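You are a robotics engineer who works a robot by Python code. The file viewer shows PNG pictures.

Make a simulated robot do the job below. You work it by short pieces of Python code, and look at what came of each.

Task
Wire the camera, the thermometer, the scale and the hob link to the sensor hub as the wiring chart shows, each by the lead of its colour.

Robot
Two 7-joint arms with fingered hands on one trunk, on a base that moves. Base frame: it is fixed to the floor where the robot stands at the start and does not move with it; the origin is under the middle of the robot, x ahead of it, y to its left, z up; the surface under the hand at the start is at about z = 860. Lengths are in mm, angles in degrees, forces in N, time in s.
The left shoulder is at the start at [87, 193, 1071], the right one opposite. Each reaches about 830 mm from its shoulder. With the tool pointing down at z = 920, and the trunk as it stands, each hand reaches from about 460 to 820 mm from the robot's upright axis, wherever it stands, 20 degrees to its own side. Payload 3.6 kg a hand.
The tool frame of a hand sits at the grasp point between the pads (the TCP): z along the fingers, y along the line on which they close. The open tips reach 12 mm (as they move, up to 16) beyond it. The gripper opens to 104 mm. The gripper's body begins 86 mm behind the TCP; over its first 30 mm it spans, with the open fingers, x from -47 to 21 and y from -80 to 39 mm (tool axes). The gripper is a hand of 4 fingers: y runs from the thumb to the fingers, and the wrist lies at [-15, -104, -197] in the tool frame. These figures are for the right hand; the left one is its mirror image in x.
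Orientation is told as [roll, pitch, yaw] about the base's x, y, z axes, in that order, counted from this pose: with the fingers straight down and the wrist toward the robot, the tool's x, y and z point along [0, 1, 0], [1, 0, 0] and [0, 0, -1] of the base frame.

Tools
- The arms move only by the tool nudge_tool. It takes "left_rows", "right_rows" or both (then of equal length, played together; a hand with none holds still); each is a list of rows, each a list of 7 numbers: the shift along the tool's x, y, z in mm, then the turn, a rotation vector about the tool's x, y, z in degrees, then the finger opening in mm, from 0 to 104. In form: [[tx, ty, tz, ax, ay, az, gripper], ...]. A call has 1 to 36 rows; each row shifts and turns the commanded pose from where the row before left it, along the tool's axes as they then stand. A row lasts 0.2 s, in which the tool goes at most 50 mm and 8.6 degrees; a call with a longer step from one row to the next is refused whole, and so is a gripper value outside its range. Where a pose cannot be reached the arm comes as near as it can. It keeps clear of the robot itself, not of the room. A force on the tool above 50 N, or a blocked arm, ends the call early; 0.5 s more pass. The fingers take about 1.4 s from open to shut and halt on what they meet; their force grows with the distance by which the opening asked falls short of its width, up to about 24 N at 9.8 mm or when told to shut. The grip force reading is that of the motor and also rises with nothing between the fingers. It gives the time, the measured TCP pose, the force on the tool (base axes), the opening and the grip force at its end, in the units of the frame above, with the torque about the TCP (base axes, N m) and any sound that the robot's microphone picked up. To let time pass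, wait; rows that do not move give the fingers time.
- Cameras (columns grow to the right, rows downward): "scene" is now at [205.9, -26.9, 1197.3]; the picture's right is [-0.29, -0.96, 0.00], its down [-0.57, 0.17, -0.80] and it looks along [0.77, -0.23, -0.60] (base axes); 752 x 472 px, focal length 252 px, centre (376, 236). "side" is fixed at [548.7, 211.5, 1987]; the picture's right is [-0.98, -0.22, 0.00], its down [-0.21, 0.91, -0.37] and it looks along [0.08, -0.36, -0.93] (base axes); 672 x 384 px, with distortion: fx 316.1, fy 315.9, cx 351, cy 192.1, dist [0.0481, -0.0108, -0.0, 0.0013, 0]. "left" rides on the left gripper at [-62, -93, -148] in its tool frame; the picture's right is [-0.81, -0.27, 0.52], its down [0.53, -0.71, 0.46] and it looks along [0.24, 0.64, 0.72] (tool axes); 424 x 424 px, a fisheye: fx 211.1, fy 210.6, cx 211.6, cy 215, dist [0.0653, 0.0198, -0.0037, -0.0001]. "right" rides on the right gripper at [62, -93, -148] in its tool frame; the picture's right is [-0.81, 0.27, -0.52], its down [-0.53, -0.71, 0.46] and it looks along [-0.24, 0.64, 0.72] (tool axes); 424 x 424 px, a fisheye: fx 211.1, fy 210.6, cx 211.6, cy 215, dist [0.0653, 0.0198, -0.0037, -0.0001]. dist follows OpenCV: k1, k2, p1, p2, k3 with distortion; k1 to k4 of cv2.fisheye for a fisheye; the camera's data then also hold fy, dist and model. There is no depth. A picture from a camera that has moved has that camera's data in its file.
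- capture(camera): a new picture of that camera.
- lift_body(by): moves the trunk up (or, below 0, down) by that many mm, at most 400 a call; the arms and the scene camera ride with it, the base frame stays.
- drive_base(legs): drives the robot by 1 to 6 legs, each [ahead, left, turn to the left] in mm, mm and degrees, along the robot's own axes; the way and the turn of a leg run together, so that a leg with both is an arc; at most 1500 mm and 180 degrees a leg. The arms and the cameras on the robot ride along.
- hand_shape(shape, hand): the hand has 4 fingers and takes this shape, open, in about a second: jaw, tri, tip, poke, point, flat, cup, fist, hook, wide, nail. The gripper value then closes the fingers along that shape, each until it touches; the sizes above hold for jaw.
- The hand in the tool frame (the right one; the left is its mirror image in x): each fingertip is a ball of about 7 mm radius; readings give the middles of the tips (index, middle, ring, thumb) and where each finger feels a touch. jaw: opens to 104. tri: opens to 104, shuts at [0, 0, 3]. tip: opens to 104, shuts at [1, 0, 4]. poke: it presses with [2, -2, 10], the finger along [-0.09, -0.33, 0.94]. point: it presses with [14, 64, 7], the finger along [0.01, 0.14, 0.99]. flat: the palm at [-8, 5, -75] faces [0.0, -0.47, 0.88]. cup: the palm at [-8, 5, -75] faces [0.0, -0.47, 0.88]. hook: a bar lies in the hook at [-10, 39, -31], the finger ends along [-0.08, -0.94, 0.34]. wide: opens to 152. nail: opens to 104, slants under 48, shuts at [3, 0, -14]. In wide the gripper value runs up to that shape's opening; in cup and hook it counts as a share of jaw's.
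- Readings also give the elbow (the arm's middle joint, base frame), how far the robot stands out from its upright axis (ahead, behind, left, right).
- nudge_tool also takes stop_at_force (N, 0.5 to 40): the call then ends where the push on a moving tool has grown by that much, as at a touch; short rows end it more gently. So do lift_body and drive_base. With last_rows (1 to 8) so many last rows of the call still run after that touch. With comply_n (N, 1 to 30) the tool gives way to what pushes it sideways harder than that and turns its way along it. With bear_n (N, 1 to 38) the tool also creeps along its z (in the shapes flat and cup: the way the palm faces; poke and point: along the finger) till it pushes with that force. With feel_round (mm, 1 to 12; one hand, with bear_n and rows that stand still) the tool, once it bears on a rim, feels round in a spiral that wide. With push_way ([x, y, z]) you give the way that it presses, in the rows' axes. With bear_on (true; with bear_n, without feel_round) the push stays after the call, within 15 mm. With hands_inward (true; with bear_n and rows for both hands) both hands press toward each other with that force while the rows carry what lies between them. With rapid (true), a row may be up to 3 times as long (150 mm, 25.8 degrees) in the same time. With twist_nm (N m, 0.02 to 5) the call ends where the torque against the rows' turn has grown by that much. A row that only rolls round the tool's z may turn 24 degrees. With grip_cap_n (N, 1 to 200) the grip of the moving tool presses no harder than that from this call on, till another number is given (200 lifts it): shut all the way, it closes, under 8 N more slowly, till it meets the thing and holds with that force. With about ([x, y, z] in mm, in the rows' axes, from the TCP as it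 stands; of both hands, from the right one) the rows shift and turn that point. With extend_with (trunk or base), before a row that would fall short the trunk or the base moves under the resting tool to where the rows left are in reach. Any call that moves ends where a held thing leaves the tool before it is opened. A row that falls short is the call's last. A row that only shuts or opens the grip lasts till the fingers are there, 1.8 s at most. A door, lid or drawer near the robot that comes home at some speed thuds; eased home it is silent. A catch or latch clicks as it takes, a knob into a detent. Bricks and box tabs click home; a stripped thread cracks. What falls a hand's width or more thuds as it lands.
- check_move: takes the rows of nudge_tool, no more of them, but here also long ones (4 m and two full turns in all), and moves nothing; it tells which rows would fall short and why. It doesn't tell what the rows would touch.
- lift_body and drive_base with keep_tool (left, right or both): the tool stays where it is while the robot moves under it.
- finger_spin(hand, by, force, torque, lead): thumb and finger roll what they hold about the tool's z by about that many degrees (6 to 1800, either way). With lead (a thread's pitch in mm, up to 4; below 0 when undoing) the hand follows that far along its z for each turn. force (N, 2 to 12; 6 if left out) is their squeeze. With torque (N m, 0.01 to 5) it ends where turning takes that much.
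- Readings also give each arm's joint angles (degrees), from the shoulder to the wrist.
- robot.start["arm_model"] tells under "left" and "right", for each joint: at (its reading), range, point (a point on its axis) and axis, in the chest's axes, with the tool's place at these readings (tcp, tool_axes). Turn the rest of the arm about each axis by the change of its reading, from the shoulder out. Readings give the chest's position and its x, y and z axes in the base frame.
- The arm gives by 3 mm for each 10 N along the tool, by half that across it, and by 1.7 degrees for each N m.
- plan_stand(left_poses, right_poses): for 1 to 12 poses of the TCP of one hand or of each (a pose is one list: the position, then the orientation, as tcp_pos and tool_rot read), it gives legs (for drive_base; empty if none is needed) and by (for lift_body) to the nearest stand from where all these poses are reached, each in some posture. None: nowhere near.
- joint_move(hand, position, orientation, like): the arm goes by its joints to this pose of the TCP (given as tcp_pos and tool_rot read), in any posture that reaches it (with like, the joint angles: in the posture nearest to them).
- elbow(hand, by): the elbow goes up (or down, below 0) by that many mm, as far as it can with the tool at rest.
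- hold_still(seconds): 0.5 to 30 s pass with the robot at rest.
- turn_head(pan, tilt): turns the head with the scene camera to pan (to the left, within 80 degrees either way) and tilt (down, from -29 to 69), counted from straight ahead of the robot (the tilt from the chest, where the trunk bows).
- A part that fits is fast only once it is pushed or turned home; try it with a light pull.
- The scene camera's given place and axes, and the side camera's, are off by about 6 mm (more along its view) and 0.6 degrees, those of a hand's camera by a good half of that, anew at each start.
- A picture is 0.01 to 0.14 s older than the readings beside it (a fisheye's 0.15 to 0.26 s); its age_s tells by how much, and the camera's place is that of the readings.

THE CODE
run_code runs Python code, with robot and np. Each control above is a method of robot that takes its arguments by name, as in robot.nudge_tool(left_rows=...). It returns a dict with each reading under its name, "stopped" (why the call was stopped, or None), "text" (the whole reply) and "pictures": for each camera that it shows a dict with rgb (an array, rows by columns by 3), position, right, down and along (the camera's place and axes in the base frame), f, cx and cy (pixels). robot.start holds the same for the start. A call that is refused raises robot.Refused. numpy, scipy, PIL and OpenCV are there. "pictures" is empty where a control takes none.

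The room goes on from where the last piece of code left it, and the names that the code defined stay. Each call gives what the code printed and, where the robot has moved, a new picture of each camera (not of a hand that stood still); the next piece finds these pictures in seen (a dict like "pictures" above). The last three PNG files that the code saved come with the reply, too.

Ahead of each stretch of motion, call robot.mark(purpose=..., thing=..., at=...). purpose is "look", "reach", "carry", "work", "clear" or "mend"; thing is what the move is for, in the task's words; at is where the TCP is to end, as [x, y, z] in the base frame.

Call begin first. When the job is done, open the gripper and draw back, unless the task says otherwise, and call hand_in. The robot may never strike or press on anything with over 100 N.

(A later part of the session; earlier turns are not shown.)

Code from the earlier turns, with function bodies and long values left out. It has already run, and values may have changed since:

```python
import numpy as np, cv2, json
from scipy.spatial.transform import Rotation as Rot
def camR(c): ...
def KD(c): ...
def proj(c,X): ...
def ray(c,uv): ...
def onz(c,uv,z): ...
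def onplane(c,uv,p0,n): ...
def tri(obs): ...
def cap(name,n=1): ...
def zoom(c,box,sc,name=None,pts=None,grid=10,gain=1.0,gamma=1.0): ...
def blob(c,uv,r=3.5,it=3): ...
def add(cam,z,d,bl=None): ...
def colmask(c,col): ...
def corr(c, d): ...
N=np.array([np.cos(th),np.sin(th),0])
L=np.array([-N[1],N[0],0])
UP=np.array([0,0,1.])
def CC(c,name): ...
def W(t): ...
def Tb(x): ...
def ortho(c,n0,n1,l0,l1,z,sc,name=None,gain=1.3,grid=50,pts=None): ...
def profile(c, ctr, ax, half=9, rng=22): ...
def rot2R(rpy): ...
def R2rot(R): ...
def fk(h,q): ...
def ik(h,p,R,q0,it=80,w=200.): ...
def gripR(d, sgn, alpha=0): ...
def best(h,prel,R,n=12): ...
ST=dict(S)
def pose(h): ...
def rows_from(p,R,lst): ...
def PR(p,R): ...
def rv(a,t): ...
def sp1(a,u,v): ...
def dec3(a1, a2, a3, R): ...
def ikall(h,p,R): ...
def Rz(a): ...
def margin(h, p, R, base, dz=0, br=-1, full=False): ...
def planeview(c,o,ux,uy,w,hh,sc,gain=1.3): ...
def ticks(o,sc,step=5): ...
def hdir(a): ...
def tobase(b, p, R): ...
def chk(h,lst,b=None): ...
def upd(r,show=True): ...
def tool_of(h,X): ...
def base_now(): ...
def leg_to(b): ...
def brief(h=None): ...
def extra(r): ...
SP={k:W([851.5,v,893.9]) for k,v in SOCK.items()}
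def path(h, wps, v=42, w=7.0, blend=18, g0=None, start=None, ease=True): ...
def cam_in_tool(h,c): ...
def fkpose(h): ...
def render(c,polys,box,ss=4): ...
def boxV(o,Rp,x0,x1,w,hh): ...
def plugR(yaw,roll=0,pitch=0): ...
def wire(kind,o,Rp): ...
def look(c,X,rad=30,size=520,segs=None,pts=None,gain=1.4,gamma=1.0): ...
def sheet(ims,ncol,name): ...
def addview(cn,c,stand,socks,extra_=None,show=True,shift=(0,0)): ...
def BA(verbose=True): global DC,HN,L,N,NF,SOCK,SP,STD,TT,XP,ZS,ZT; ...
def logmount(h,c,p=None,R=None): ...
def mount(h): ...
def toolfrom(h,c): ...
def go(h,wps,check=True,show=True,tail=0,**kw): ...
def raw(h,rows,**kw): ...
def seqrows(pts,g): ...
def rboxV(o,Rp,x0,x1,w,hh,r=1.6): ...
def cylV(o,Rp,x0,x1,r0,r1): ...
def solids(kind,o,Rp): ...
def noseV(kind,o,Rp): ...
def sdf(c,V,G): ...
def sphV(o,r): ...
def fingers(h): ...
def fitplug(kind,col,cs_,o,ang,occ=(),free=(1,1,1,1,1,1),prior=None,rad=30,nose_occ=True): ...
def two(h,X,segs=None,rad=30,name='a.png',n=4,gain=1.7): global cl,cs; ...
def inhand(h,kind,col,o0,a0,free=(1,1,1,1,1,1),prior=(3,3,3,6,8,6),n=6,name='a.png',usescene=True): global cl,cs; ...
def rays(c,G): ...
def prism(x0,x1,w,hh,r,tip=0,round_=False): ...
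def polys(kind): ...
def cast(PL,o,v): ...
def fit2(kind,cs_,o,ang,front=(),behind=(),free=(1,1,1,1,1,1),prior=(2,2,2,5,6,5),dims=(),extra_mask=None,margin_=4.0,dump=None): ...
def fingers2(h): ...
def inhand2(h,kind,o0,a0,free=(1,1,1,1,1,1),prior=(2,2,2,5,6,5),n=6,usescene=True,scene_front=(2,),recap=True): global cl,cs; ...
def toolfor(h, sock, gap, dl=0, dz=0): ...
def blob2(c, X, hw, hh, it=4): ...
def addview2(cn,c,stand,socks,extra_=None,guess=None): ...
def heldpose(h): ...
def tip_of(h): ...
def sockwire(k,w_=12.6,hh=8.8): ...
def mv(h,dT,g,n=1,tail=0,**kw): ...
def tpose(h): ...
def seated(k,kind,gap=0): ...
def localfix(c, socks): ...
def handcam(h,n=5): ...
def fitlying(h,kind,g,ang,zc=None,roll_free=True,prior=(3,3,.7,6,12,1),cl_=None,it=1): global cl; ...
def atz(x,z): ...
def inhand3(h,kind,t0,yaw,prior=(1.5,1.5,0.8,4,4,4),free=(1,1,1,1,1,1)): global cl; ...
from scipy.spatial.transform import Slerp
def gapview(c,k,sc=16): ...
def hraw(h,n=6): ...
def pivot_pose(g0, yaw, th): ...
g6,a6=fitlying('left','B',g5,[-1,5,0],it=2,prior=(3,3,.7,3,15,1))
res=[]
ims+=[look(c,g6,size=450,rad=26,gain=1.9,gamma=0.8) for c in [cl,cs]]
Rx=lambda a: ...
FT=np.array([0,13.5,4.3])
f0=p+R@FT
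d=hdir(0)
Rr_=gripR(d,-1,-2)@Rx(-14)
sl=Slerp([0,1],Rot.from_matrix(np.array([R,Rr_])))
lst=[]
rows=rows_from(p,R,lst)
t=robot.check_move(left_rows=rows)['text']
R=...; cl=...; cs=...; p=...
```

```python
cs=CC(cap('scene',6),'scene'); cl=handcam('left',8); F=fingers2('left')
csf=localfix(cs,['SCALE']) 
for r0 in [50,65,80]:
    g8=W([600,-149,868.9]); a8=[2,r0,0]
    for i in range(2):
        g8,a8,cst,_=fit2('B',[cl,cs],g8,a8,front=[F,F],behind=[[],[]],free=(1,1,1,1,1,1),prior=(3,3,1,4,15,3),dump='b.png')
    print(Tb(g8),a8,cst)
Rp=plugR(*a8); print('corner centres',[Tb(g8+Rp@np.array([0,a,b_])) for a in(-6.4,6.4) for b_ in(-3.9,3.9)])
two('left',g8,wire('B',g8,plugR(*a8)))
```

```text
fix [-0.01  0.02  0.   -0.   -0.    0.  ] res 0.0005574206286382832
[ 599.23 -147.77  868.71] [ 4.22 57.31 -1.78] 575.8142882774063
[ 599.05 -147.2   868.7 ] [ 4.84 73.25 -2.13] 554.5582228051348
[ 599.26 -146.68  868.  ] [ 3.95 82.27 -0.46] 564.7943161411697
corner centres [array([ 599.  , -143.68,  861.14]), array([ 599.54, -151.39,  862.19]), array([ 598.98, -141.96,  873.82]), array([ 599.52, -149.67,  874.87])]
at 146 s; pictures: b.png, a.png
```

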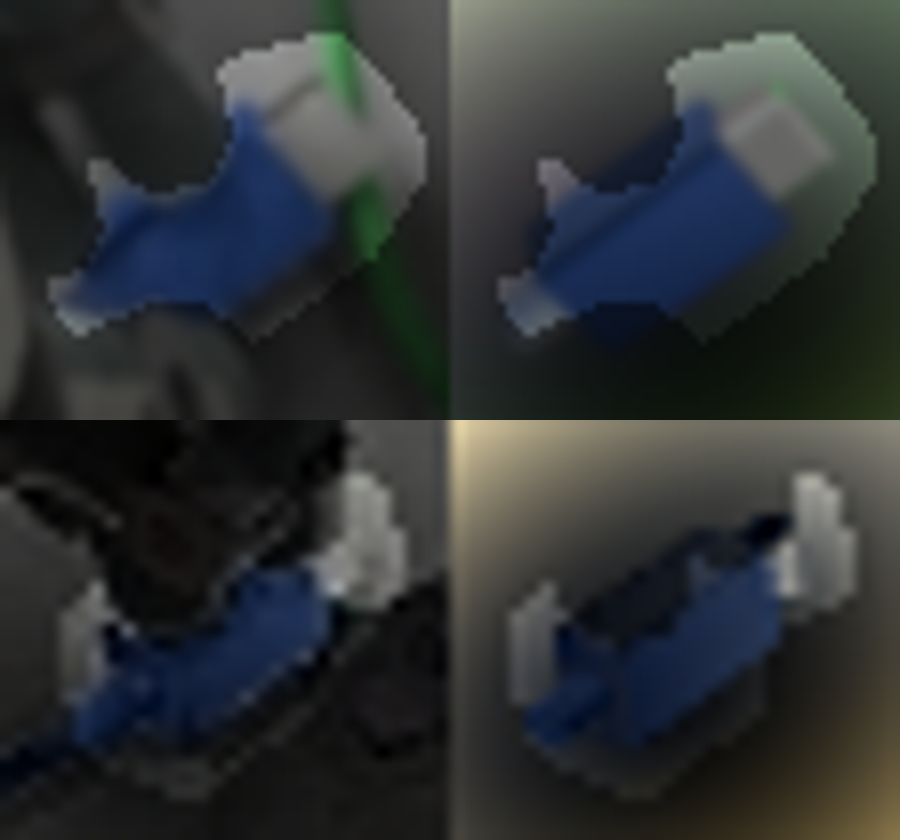

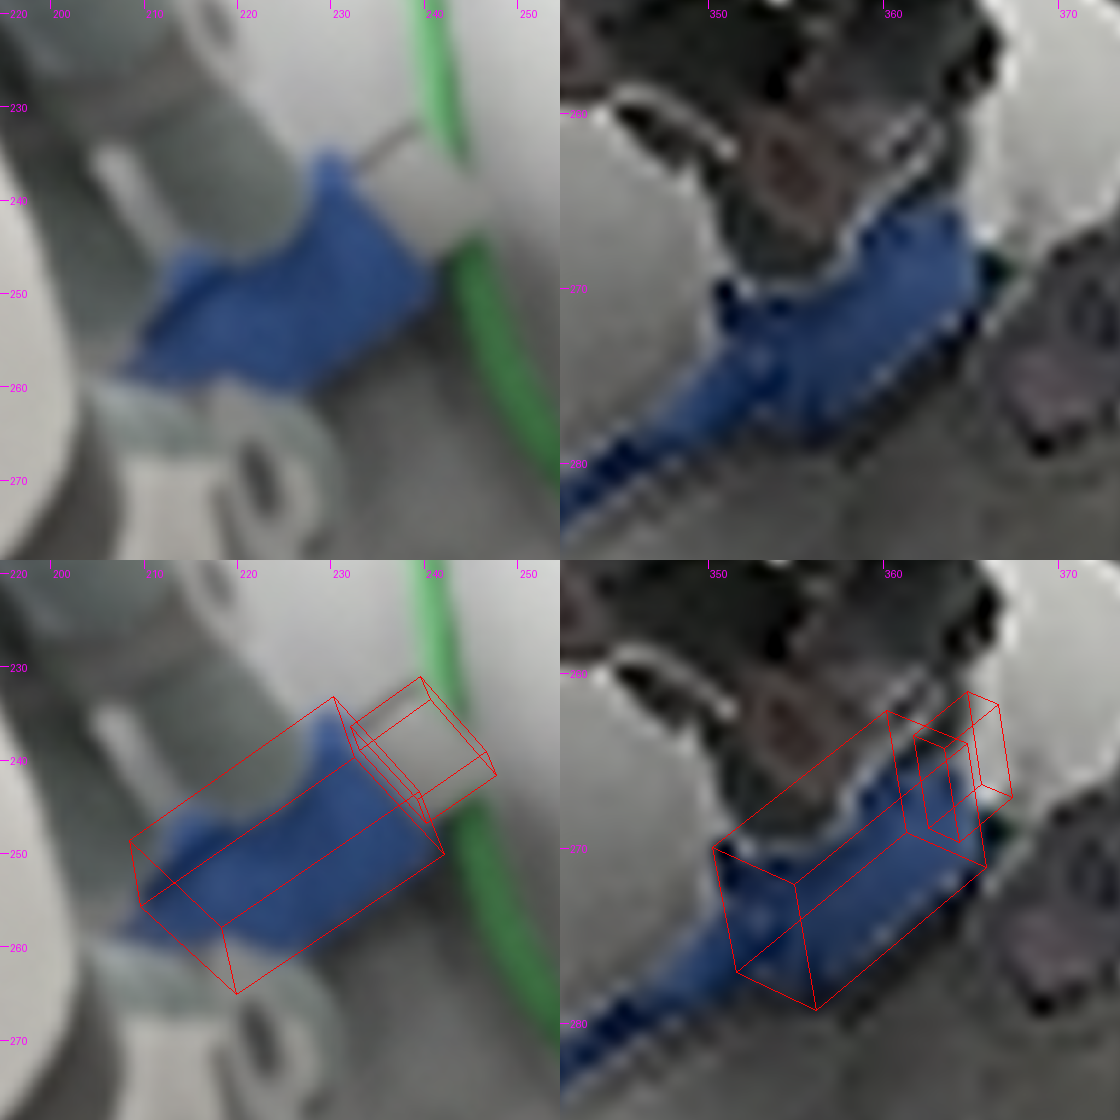

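```python
p,R=tpose('left'); yv=hdir(92)
def wrow(Y,Z,g,R=R,yv=yv): return list(R.T@(yv*Y+UP*Z))+[0,0,0,g]
dn=[float(x) for x in R.T@-UP]
r=raw('left',[wrow(1.7,-1.8,13)]+[[0,0,0,0,0,0,13]]*4,bear_n=3.2,push_way=dn)
p,R=tpose('left'); print('fingers',[Tb(p+R@np.array(a)) for a in ST['left_fingertips']])
ARC=[(2.3,0.1),(1.9,-0.1),(1.9,-0.3),(1.9,-0.5),(1.8,-0.8),(1.7,-1.1),(1.5,-1.3),(1.3,-1.5),(1.1,-1.5)]
if ST['left_wrist_force'][2]>1.5:
    r=raw('left',[wrow(a,b_,13) for a,b_ in ARC])
    p,R=tpose('left'); print('fingers',[Tb(p+R@np.array(a)) for a in ST['left_fingertips']])
    g9,a9=fitlying('left','B',W([599,-137,865.5]),[2,3,0],it=3,prior=(3,3,.7,4,15,1))
    two('left',g9,wire('B',g9,plugR(*a9)))
else: two('left',g8)
```

```text
> left_mean force: [-0.42, 0.16, 2.41]
  > left_touch: [[-11.4, 14.4, 11.6], [4.0, 10.7, 12.0], -, -]
  > right_mean force: [-0.28, 0.23, -0.16]
  > left joints allow a turn about the tool's z of: [320.0, -20.0]
t 147.1 stopped: None base [ 171.6 -466.2    0.2] chest [97.5, -514.3, 1082.4]
left tcp(T) [ 595.26 -164.26  886.  ] rot [1.9, -14.0, 73.0] F(T) [0.19 0.06 2.4 ] M [ 0.06 -0.    0.  ] w 13.2 gf 0.1
  tips [[-9.0, 13.4, 3.1], [9.4, 13.0, 4.6], [25.3, -6.6, -54.7], [0.8, -15.7, 3.2]] q [151.5, 44.4, -126.5, 123.9, 83.2, -114.9, 160.6] elbow(T) [ 476.09  -68.79 1168.  ]
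  true tcp [ 596.5  -163.95  885.72]
fingers [array([ 605.49, -150.19,  885.66]), array([ 587.05, -150.24,  884.7 ]), array([ 572.89, -183.61,  937.99]), array([ 595.5 , -178.41,  878.85])]
  > left_touch: [[-9.0, 12.9, 7.0], [7.9, 12.9, 8.1], -, -]
  > left joints allow a turn about the tool's z of: [320.0, -20.0]
t 149.4 stopped: None base [ 171.6 -466.1    0.3] chest [98.4, -513.8, 1082.3]
left tcp(T) [ 596.31 -146.74  881.1 ] rot [1.8, -14.3, 73.2] F(T) [-0.69  3.03  9.1 ] M [ 0.14 -0.    0.07] w 13.6 gf 0.0
  tips [[-9.2, 17.0, 4.8], [8.5, 18.2, 5.9], [25.3, -6.6, -54.7], [0.8, -15.7, 3.2]] q [151.5, 47.0, -127.9, 124.2, 80.3, -114.7, 158.8] elbow(T) [ 469.04  -55.96 1163.5 ]
  true tcp [ 595.83 -146.28  880.81]
fingers [array([ 604.94, -128.58,  880.08]), array([ 587.22, -127.22,  879.85]), array([ 572.19, -166.29,  932.92]), array([ 594.87, -160.7 ,  873.85])]
plug [ 594.09 -136.24  868.57] [ 0.17 40.31  0.  ] 417 in tool [ 1.33  6.7  14.38]
at 149 s; pictures: scene, left, side, a.png
```

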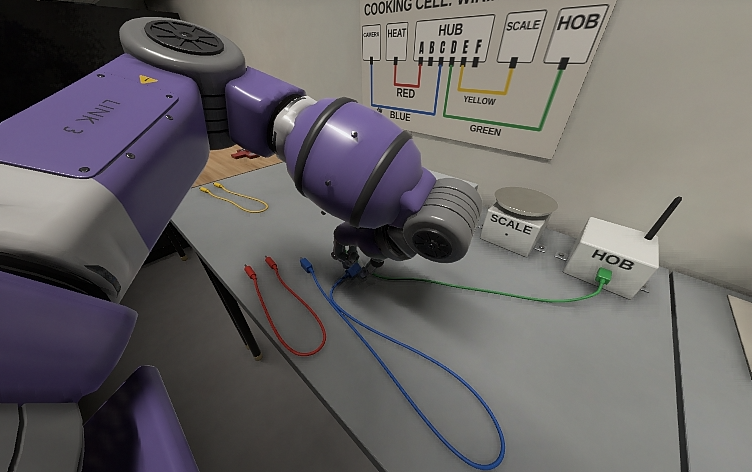

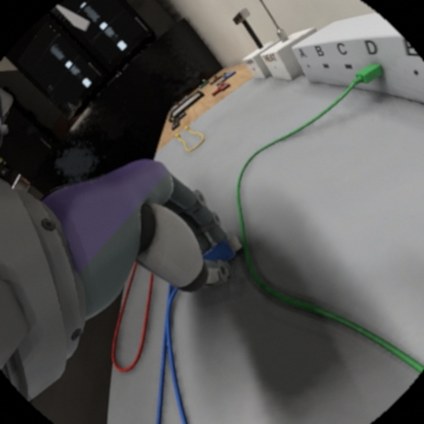

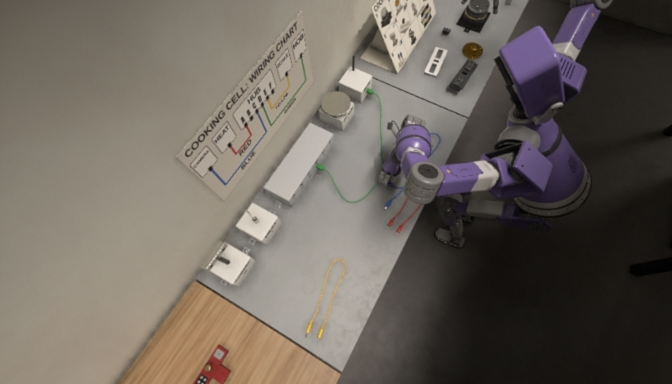

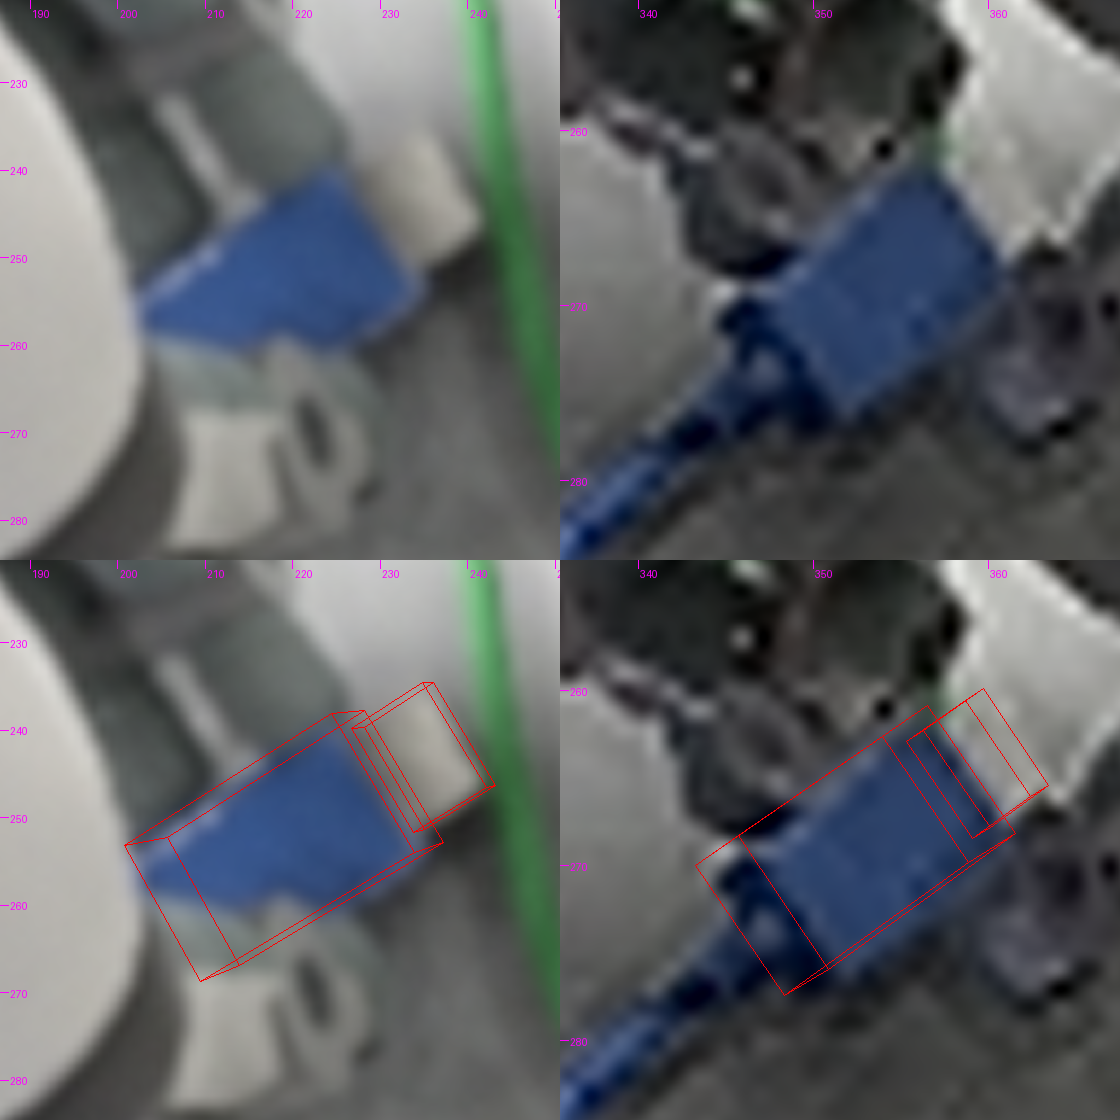

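```python
def arcrows(h,steps,pt,g,yv,dv):
    # steps: (along plug, sideways, up, roll about tool x, lean about tool y) of the tool point pt
    p,R=tpose(h); f=p+R@pt; lst=[]; Rk=R
    for dx,Y,Z,ro,le in steps:
        f=f+dv*dx+yv*Y+UP*Z; Rk=Rk@Rot.from_rotvec([ro,le,0],degrees=True).as_matrix(); lst.append((f-Rk@pt,Rk,g))
    return rows_from(p,R,lst)
yv=hdir(90); dv=hdir(0)
A_=[(0,1.8,0,0,0),(0,1.7,-0.7,0.5,0),(0,1.5,-1.2,1,0),(0,1.2,-1.5,1.2,0),(0,1.0,-1.5,1.2,0),(0,0.8,-1.4,1.1,0)]
r=raw('left',arcrows('left',A_,np.array([0,15.,4.5]),13,yv,dv))
p,R=tpose('left'); print('fingers',[Tb(p+R@np.array(a)) for a in ST['left_fingertips']])
g9,a9=fitlying('left','B',W([594,-131,865.5]),[0,5,0],it=3,prior=(3,3,.7,4,15,1))
two('left',g9,wire('B',g9,plugR(*a9)))
```

```text
> left_touch: [[-9.1, 8.5, 5.5], [8.7, 8.7, 4.7], -, [-2.1, -15.8, 10.2]]
  > left joints allow a turn about the tool's z of: [310.0, -20.0]
t 151.2 stopped: None base [ 171.6 -466.2    0.2] chest [98.5, -514.2, 1082.3]
left tcp(T) [ 596.37 -139.94  874.8 ] rot [1.7, -8.9, 73.2] F(T) [0.27 0.5  7.6 ] M [-0.12 -0.03 -0.03] w 12.7 gf 0.1
  tips [[-9.9, 12.3, 3.7], [8.8, 14.1, 3.6], [25.3, -6.6, -54.7], [-0.4, -15.9, 2.8]] q [152.3, 52.0, -127.3, 124.5, 79.0, -111.5, 154.8] elbow(T) [ 450.21  -40.39 1155.7 ]
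  true tcp [ 596.42 -140.22  874.78]
fingers [array([ 606.27, -127.51,  872.75]), array([ 587.59, -125.73,  873.68]), array([ 572.68, -155.23,  928.51]), array([ 596.66, -155.5 ,  869.53])]
plug [ 594.74 -139.02  866.14] [-2.   17.08  0.  ] 416 in tool [ 1.43 -0.16  8.77]
at 151 s; pictures: scene, left, side, a.png
```

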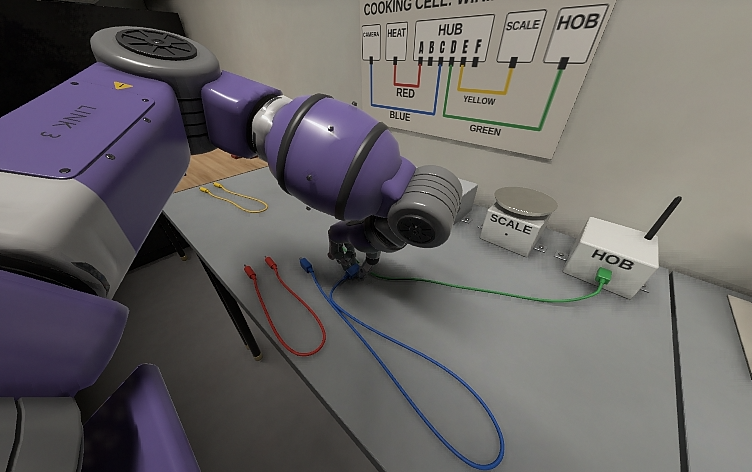

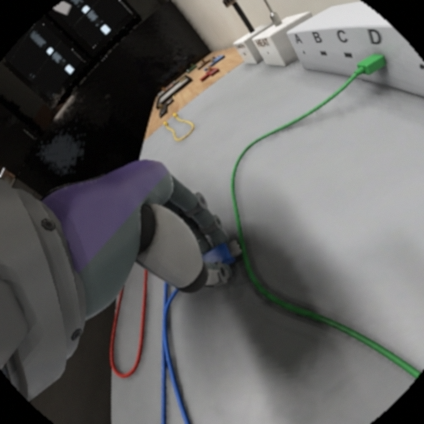

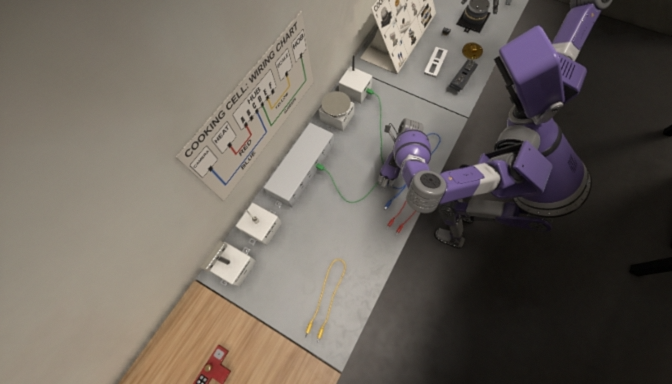

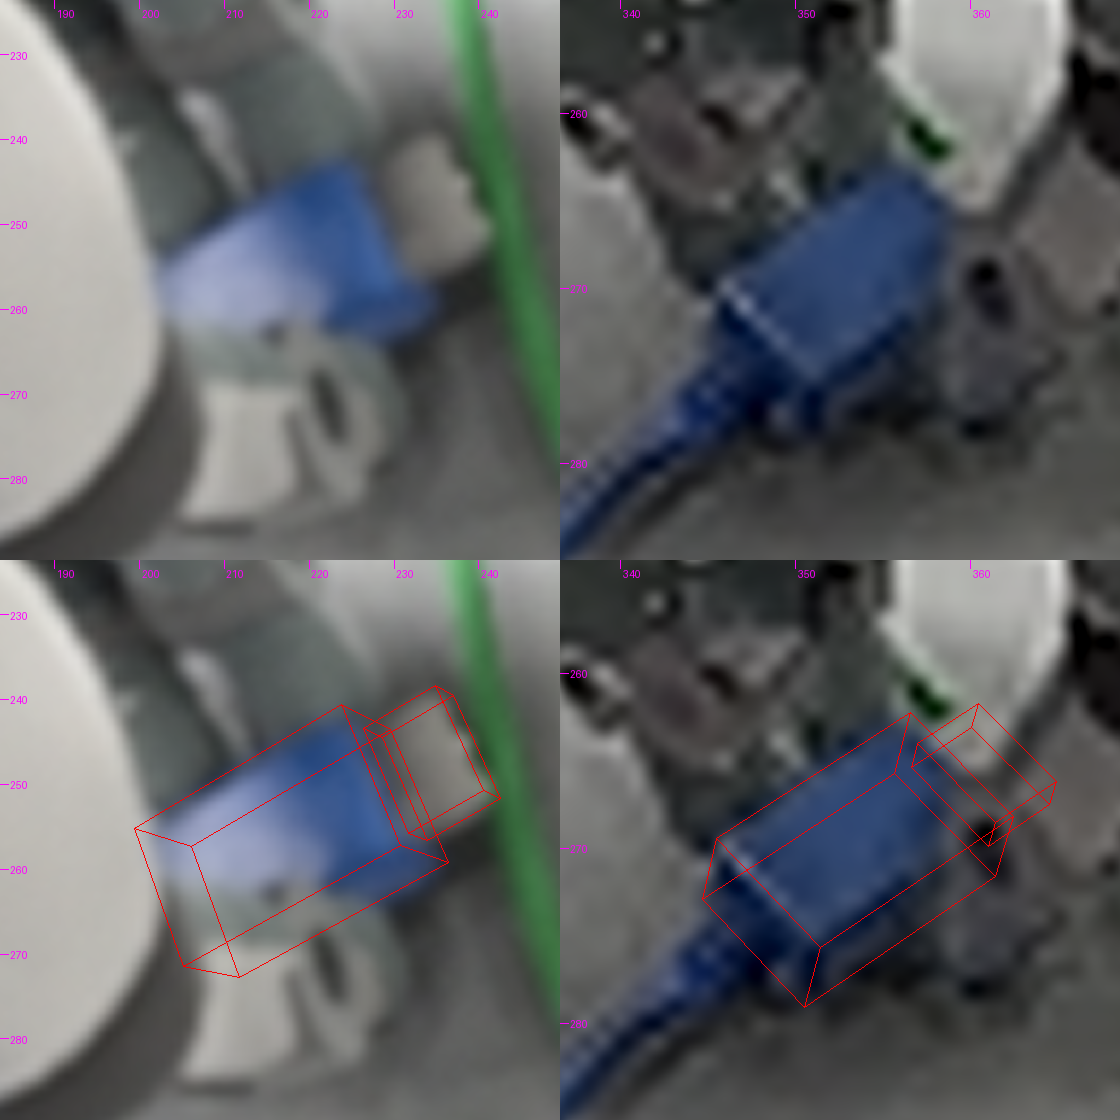

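```python
B_=[(0,-0.8,0.3,1.2,-0.3),(0,-0.5,0.4,2.2,-0.5),(0,0,0.3,2.4,-0.5),(0,0,0.2,2.2,-0.5),(0,0,0,1.3,-0.2)]
p,R=tpose('left')
# sign of the lean: which way about tool y raises the index side
print(Tb((R@Rot.from_rotvec([0,-2,0],degrees=True).as_matrix())[:,2]*57.3),Tb(R[:,2]*57.3))
r=raw('left',arcrows('left',B_,np.array([0,-15.9,8.]),13,yv,dv))
p,R=tpose('left'); print('fingers',[Tb(p+R@np.array(a)) for a in ST['left_fingertips']])
g10,a10=fitlying('left','B',W([594,-138,865.5]),[-2,5,0],it=3,prior=(3,3,.7,4,15,1))
two('left',g10,wire('B',g10,plugR(*a10)))
```

```text
[  0.34   8.9  -56.6 ] [ -1.66   8.91 -56.58]
  > left_touch: [[-8.8, 8.3, 3.7], [8.8, 8.1, 4.7], -, [-2.4, -12.8, 7.2]]
  > left joints allow a turn about the tool's z of: [300.0, -30.0]
t 152.6 stopped: None base [ 171.6 -466.2    0.2] chest [98.8, -513.9, 1082.3]
left tcp(T) [ 595.68 -139.    872.7 ] rot [-0.1, 0.5, 73.3] F(T) [-0.63  1.06  2.8 ] M [-0.07  0.02  0.02] w 12.0 gf 0.0
  tips [[-9.9, 12.3, 3.7], [8.8, 14.1, 3.6], [25.3, -6.6, -54.7], [0.2, -14.9, 2.8]] q [153.8, 59.7, -125.2, 125.9, 78.8, -106.4, 150.4] elbow(T) [ 418.39  -14.07 1142.2 ]
  true tcp [ 595.79 -139.26  872.41]
fingers [array([ 605.72, -127.  ,  868.64]), array([ 587.02, -125.17,  868.7 ]), array([ 570.4 , -145.43,  927.11]), array([ 595.57, -154.18,  869.71])]
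plug [ 596.63 -139.16  865.71] [-7.6   8.07  0.  ] 586 in tool [-0.83  0.15  6.7 ]
at 153 s; pictures: scene, left, side, a.png
```

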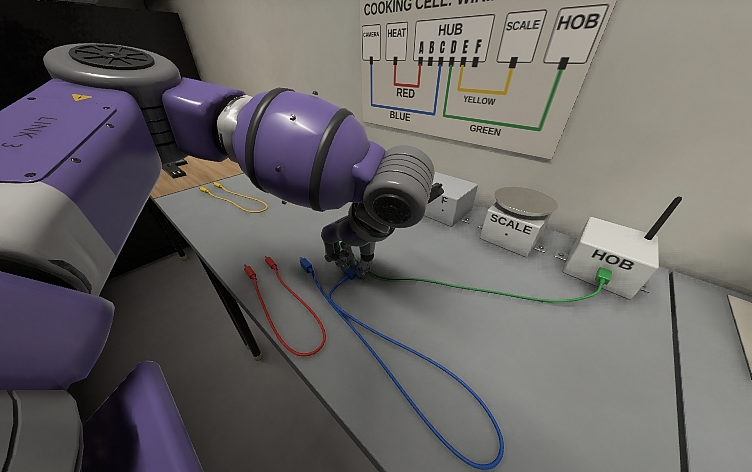

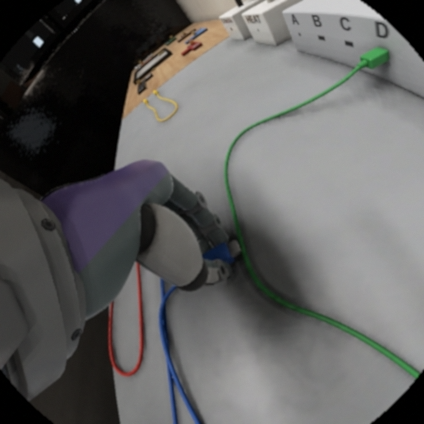

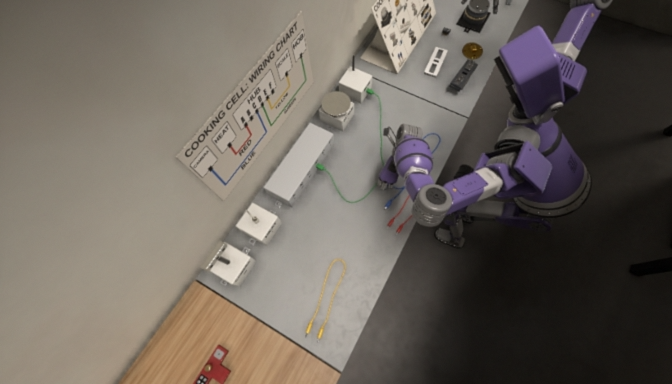

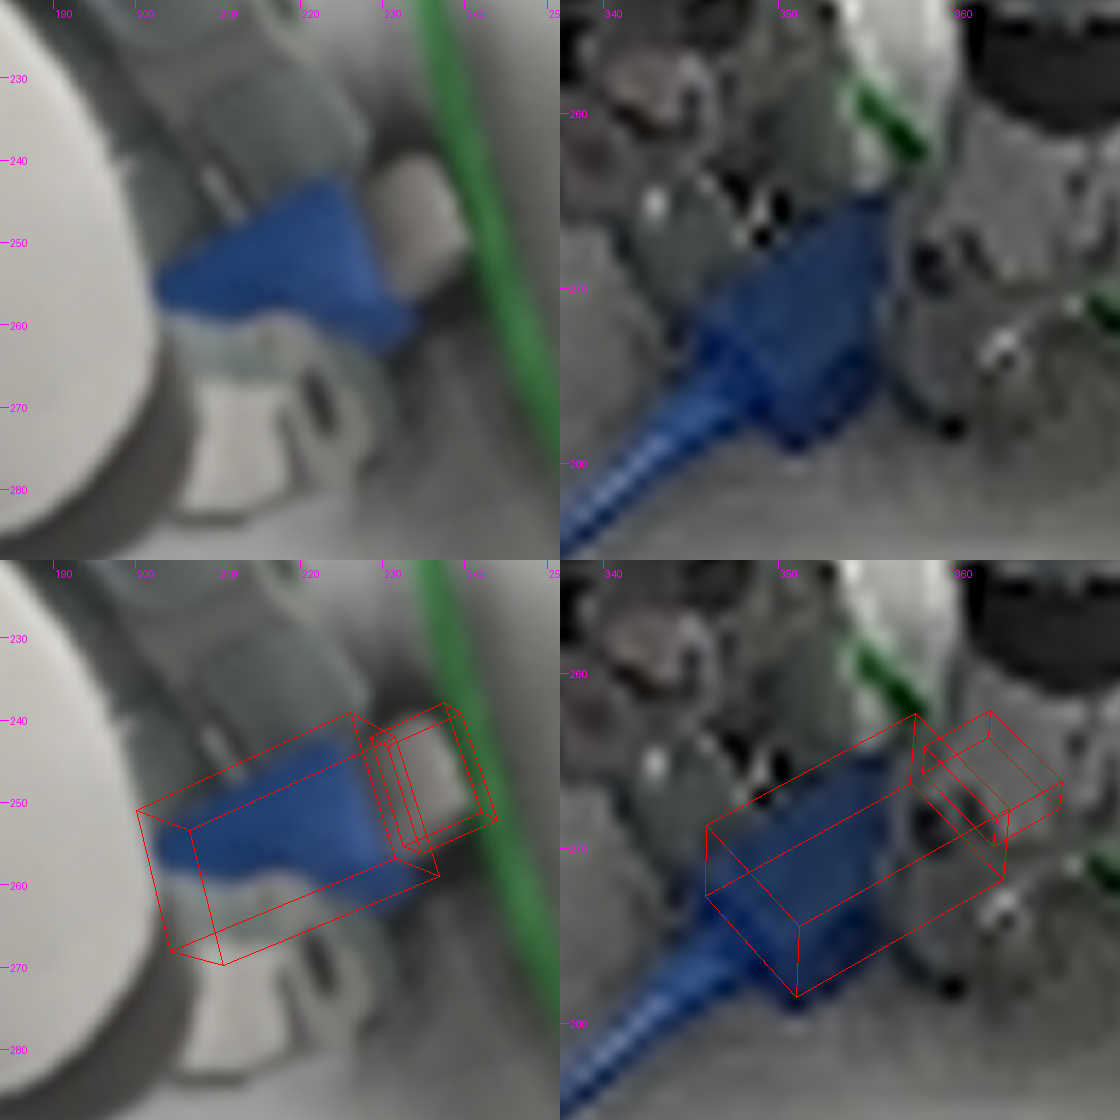

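```python
robot.mark(purpose='carry',thing='blue lead to hub socket C',at=[float(x) for x in SP['C']-N*16+UP*8])
r=raw('left',[[0,0,0,0,0,0,0]]*2)
p,R=tpose('left')
R2=gripR(hdir(-6),-1,0)
r=go('left',[(p+UP*30+N*4,R,0),(W([690,-85,925]),R2,0),(W([760,-18,915]),gripR(hdir(0),-1,0),0)],blend=14,v=36)
if r:
    inhand3('left','B',(1.3,0,7.5),0)
```

```text
> left_mean force: [0.13, -0.31, 2.03]
  > left_touch: [[-8.1, 8.7, 4.2], [8.5, 8.1, 4.4], -, [-0.1, -7.7, 3.2]]
  > right_mean force: [0.04, 0.01, -0.08]
  > left joints allow a turn about the tool's z of: [300.0, -30.0]
t 153.7 stopped: None base [ 171.6 -466.2    0.2] chest [98.9, -514.1, 1082.3]
left tcp(T) [ 595.95 -139.23  872.2 ] rot [-0.1, 0.2, 73.4] F(T) [-0.42 -0.33  2.3 ] M [-0.   -0.02 -0.03] w 10.5 gf 23.7
  tips [[-7.5, 13.0, 3.5], [9.3, 13.0, 3.7], [25.6, -7.4, -63.4], [0.4, -13.0, 2.8]] q [153.7, 59.6, -125.3, 125.9, 78.7, -106.4, 150.5] elbow(T) [ 418.06  -15.42 1143.3 ]
  true tcp [ 596.26 -139.49  871.95]
  > left_touch: [[-8.2, 9.2, 4.6], [9.3, 8.8, 3.9], -, [0.3, -7.5, 2.7]]
  > left joints allow a turn about the tool's z of: [160.0, -50.0]
t 155.9 stopped: None base [ 171.6 -466.2    0.2] chest [98.7, -516.4, 1077.8]
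left tcp(T) [759.98 -18.65 914.  ] rot [0.3, -0.2, 73.3] F(T) [ 0.4   0.75 -0.9 ] M [ 0.02  0.02 -0.01] w 10.5 gf 23.6
  tips [[-6.3, 13.2, 4.0], [9.3, 13.0, 3.7], [24.5, -4.0, -65.8], [0.4, -13.0, 2.8]] q [147.0, 49.5, -119.2, 74.8, 72.4, -96.3, 110.2] elbow(T) [ 466.71  -51.65 1137.4 ]
  true tcp [759.66 -18.78 913.98] err [-0.34 -0.78 -1.02] rot err [ 0.19  0.28 -0.13]
plug [758.42 -18.23 905.37] [-1.56 -0.5   5.89] cost 499 | in tool [1.2  0.52 8.62] axis [-56.95  -1.41  -6.17] wide [-1.49 57.28  0.67]
at 156 s; pictures: scene, left, side, b.png, a.png
```

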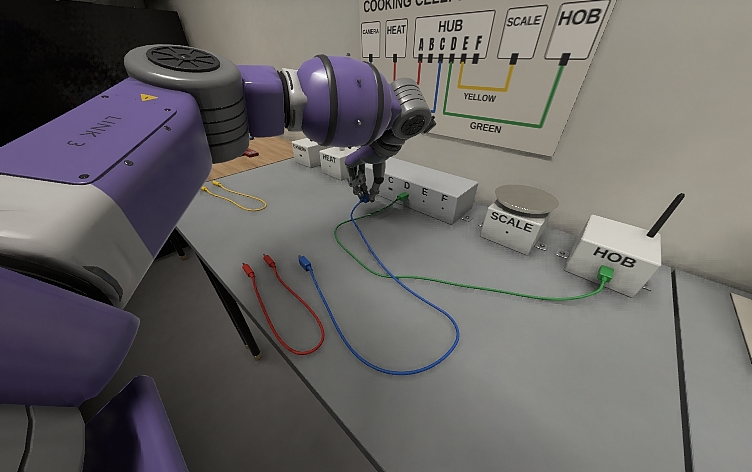

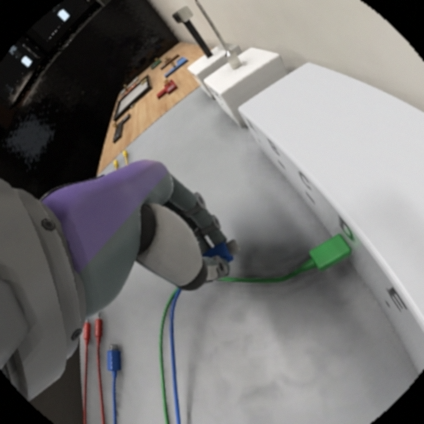

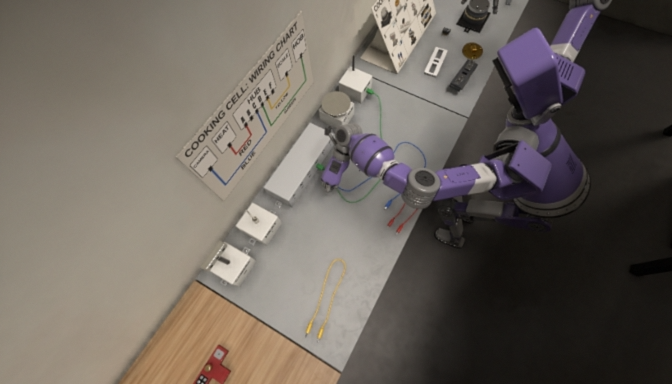

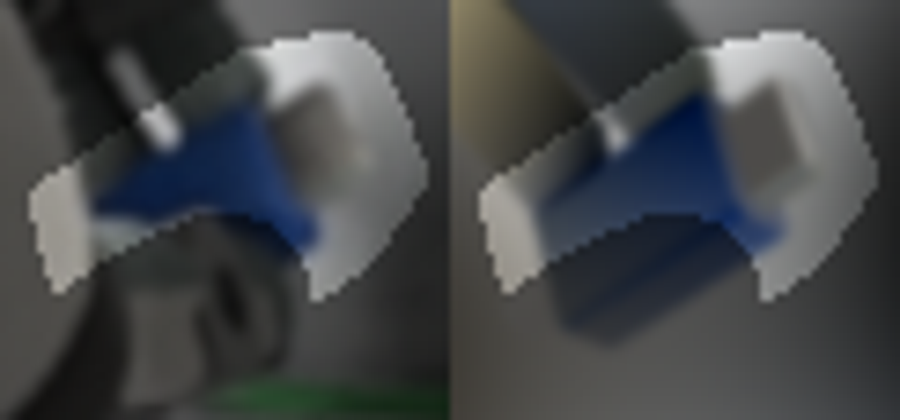

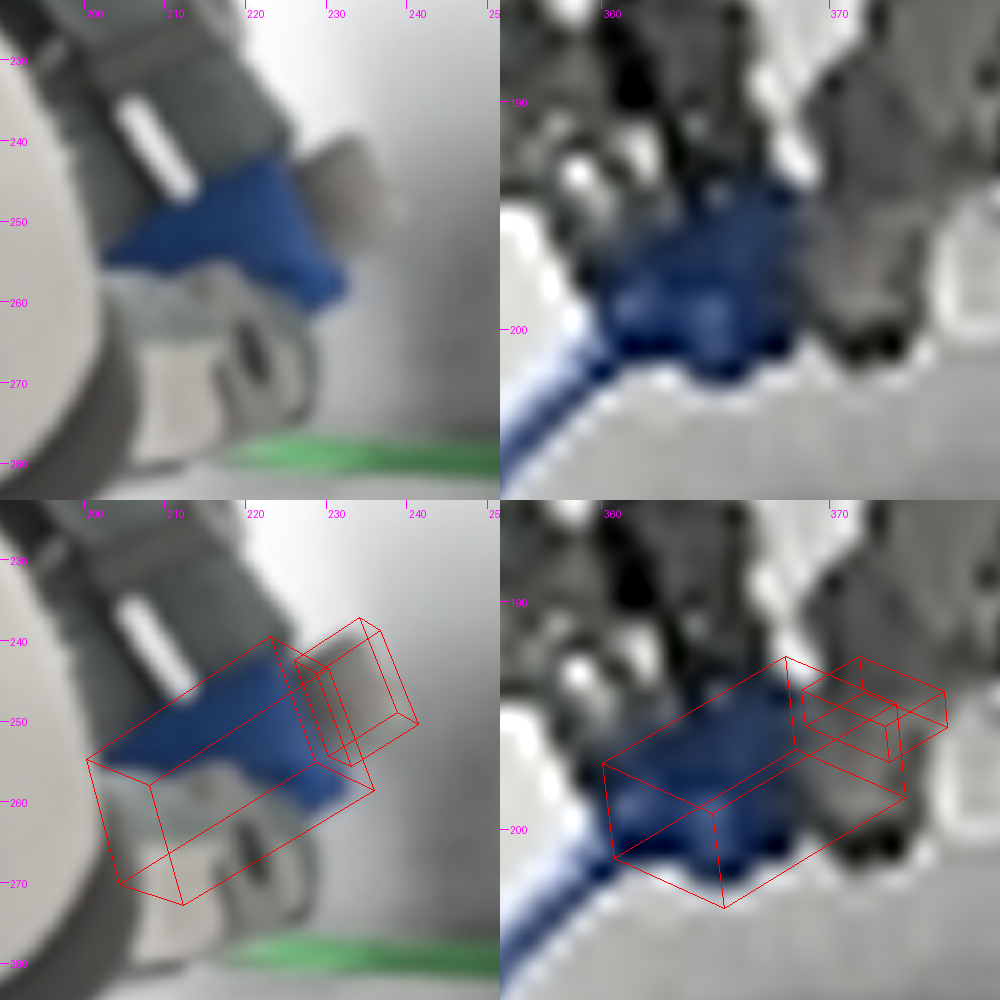

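```python
cl=handcam('left',10); cs=CC(cap('scene',6),'scene'); p,R=tpose('left'); F=fingers2('left')
for t0,fr in [((3,0,8.0),(1,1,1,1,1,0)),((3,0,7.0),(1,1,1,1,1,1))]:
    o=p+R@np.array(t0); a=[0,0,0]
    for i in range(2):
        o,a,cst,_=fit2('B',[cl],o,a,front=[F],behind=[[]],free=fr,prior=(1.5,1.5,1,3,4,1.5),dump='b.png')
    print(R.T@(o-p),a,cst)
oD,aD,cst,_=fit2('G',[cl],seated('D','G',0),[0,0,0],free=(1,1,0,1,0,0),prior=(3,3,1,5,5,5)); print('D plug',Tb(oD-seated('D','G',0)),aD)
for k in['B','C','E']:
    for c in(cl,cs):
        b=np.array(blob2(c,SP[k],7 if k=='E' else 11,8.5)); print(k,Tb(onplane(c,b,SP[k],N)-SP[k]),end=' | ')
    print()
sheet([look(c,o+plugR(*a)[:,0]*6,size=500,rad=24,gain=1.7,gamma=0.8,segs=wire('B',o,plugR(*a))) for c in [cl,cs]]+[look(c,SP['C'],size=500,rad=30,gain=1.3,segs=sockwire('C',13,5)) for c in [cl,cs]],2,'a.png')
```

```text
[ 3.6   3.54 11.88] [-1.15 -6.05  0.  ] 259.88478925908544
[ 3.23  3.19 11.66] [-3.81 -5.74  7.05] 245.52960521943908
D plug [-0.97  2.12  0.  ] [-1.63  0.    0.  ]
B [-0.    2.48 -0.64] | B [-0.    4.25  4.01] | 
C [ 0.    1.4  -0.21] | C [-0.    0.25 -0.07] | 
E [0.   0.94 0.82] | E [-0.    0.42 -0.05] |
at 156 s; pictures: b.png, a.png
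```

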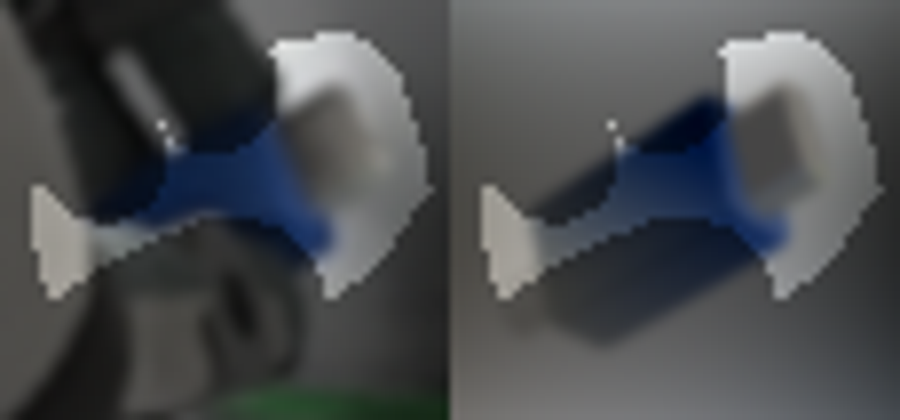

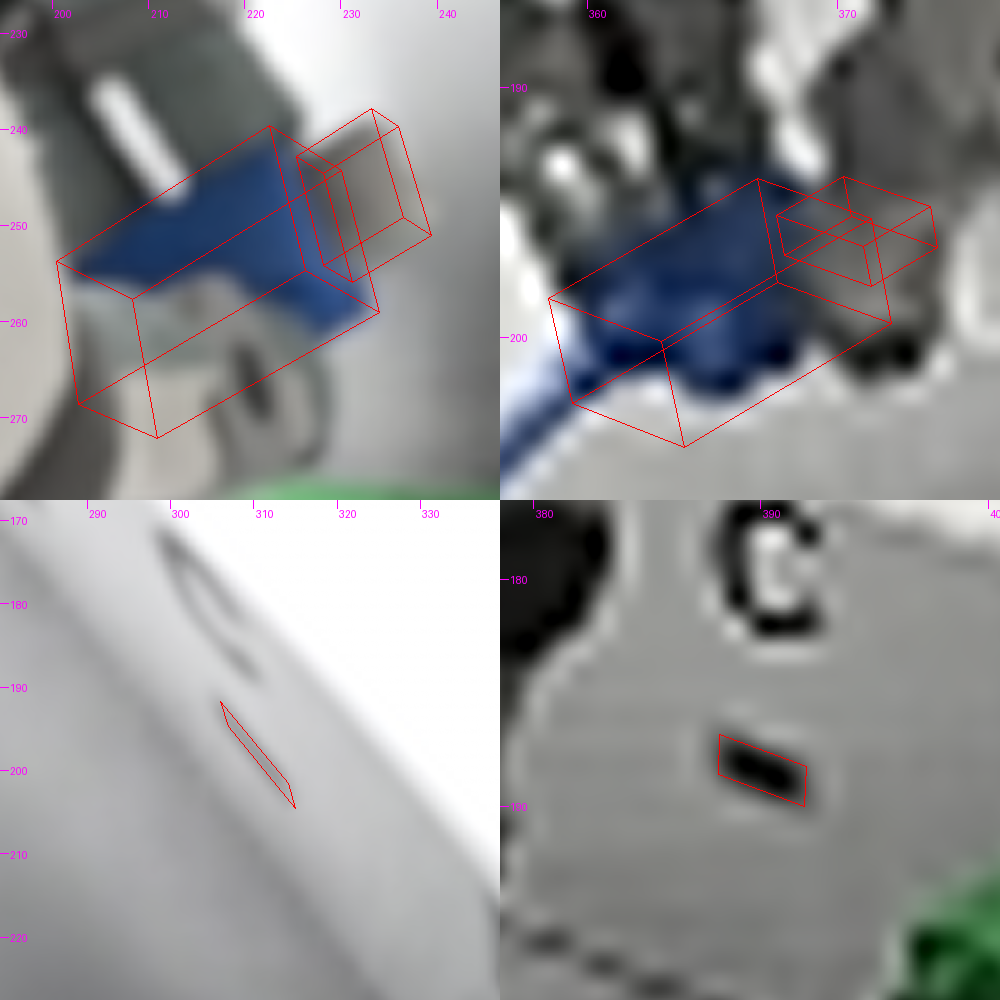

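```python
def inhand4(h,kind,t0,c=None,roll=0,pitch=0,fr=(1,0,1,0,0,0),pr=(2,.3,2,3,4,2),pR=None,tips=None):
    c=c or handcam(h,8); p,R=pR or tpose(h); F=fingers2(h); tp=np.array(tips or ST[h+'_fingertips'],float)
    sg=1 if h=='right' else -1
    sl_=(tp[0,1]-tp[1,1])/(tp[0,0]-tp[1,0]); yf=tp[1,1]+sl_*(tp[3,0]-tp[1,0]); y0=(yf+tp[3,1])/2
    ax=R@np.array([sg,sg*sl_,0]); yaw=np.degrees(np.arctan2(ax@L,ax@N))
    o=p+R@np.array([t0[0],y0+sl_*(t0[0]-tp[3,0]),t0[2]]); a=[yaw,roll,pitch]
    for i in range(2):
        o,a,cst,_=fit2(kind,[c],o,a,front=[[F[2]]],behind=[F[:2]],free=fr,prior=pr,dump='b.png')
    print('in tool',R.T@(o-p),a,round(cst)); return o,a
for fr in [(1,0,1,0,0,0),(1,0,1,0,1,0),(1,0,1,0,1,1)]:
    o,a=inhand4('left','B',(1.5,0,7),c=cl,fr=fr)
sheet([look(c,o+plugR(*a)[:,0]*6,size=500,rad=24,gain=1.7,gamma=0.8,segs=sg) for sg in [None,wire('B',o,plugR(*a))] for c in [cl,cs]],2,'a.png')
```

```text
in tool [1.68 0.04 7.92] [0.61 0.   0.  ] 536
in tool [1.67 0.04 7.76] [ 0.61 -4.46  0.  ] 541
in tool [1.53 0.04 8.52] [ 0.61 -5.06  6.42] 485
at 156 s; pictures: b.png, a.png
```

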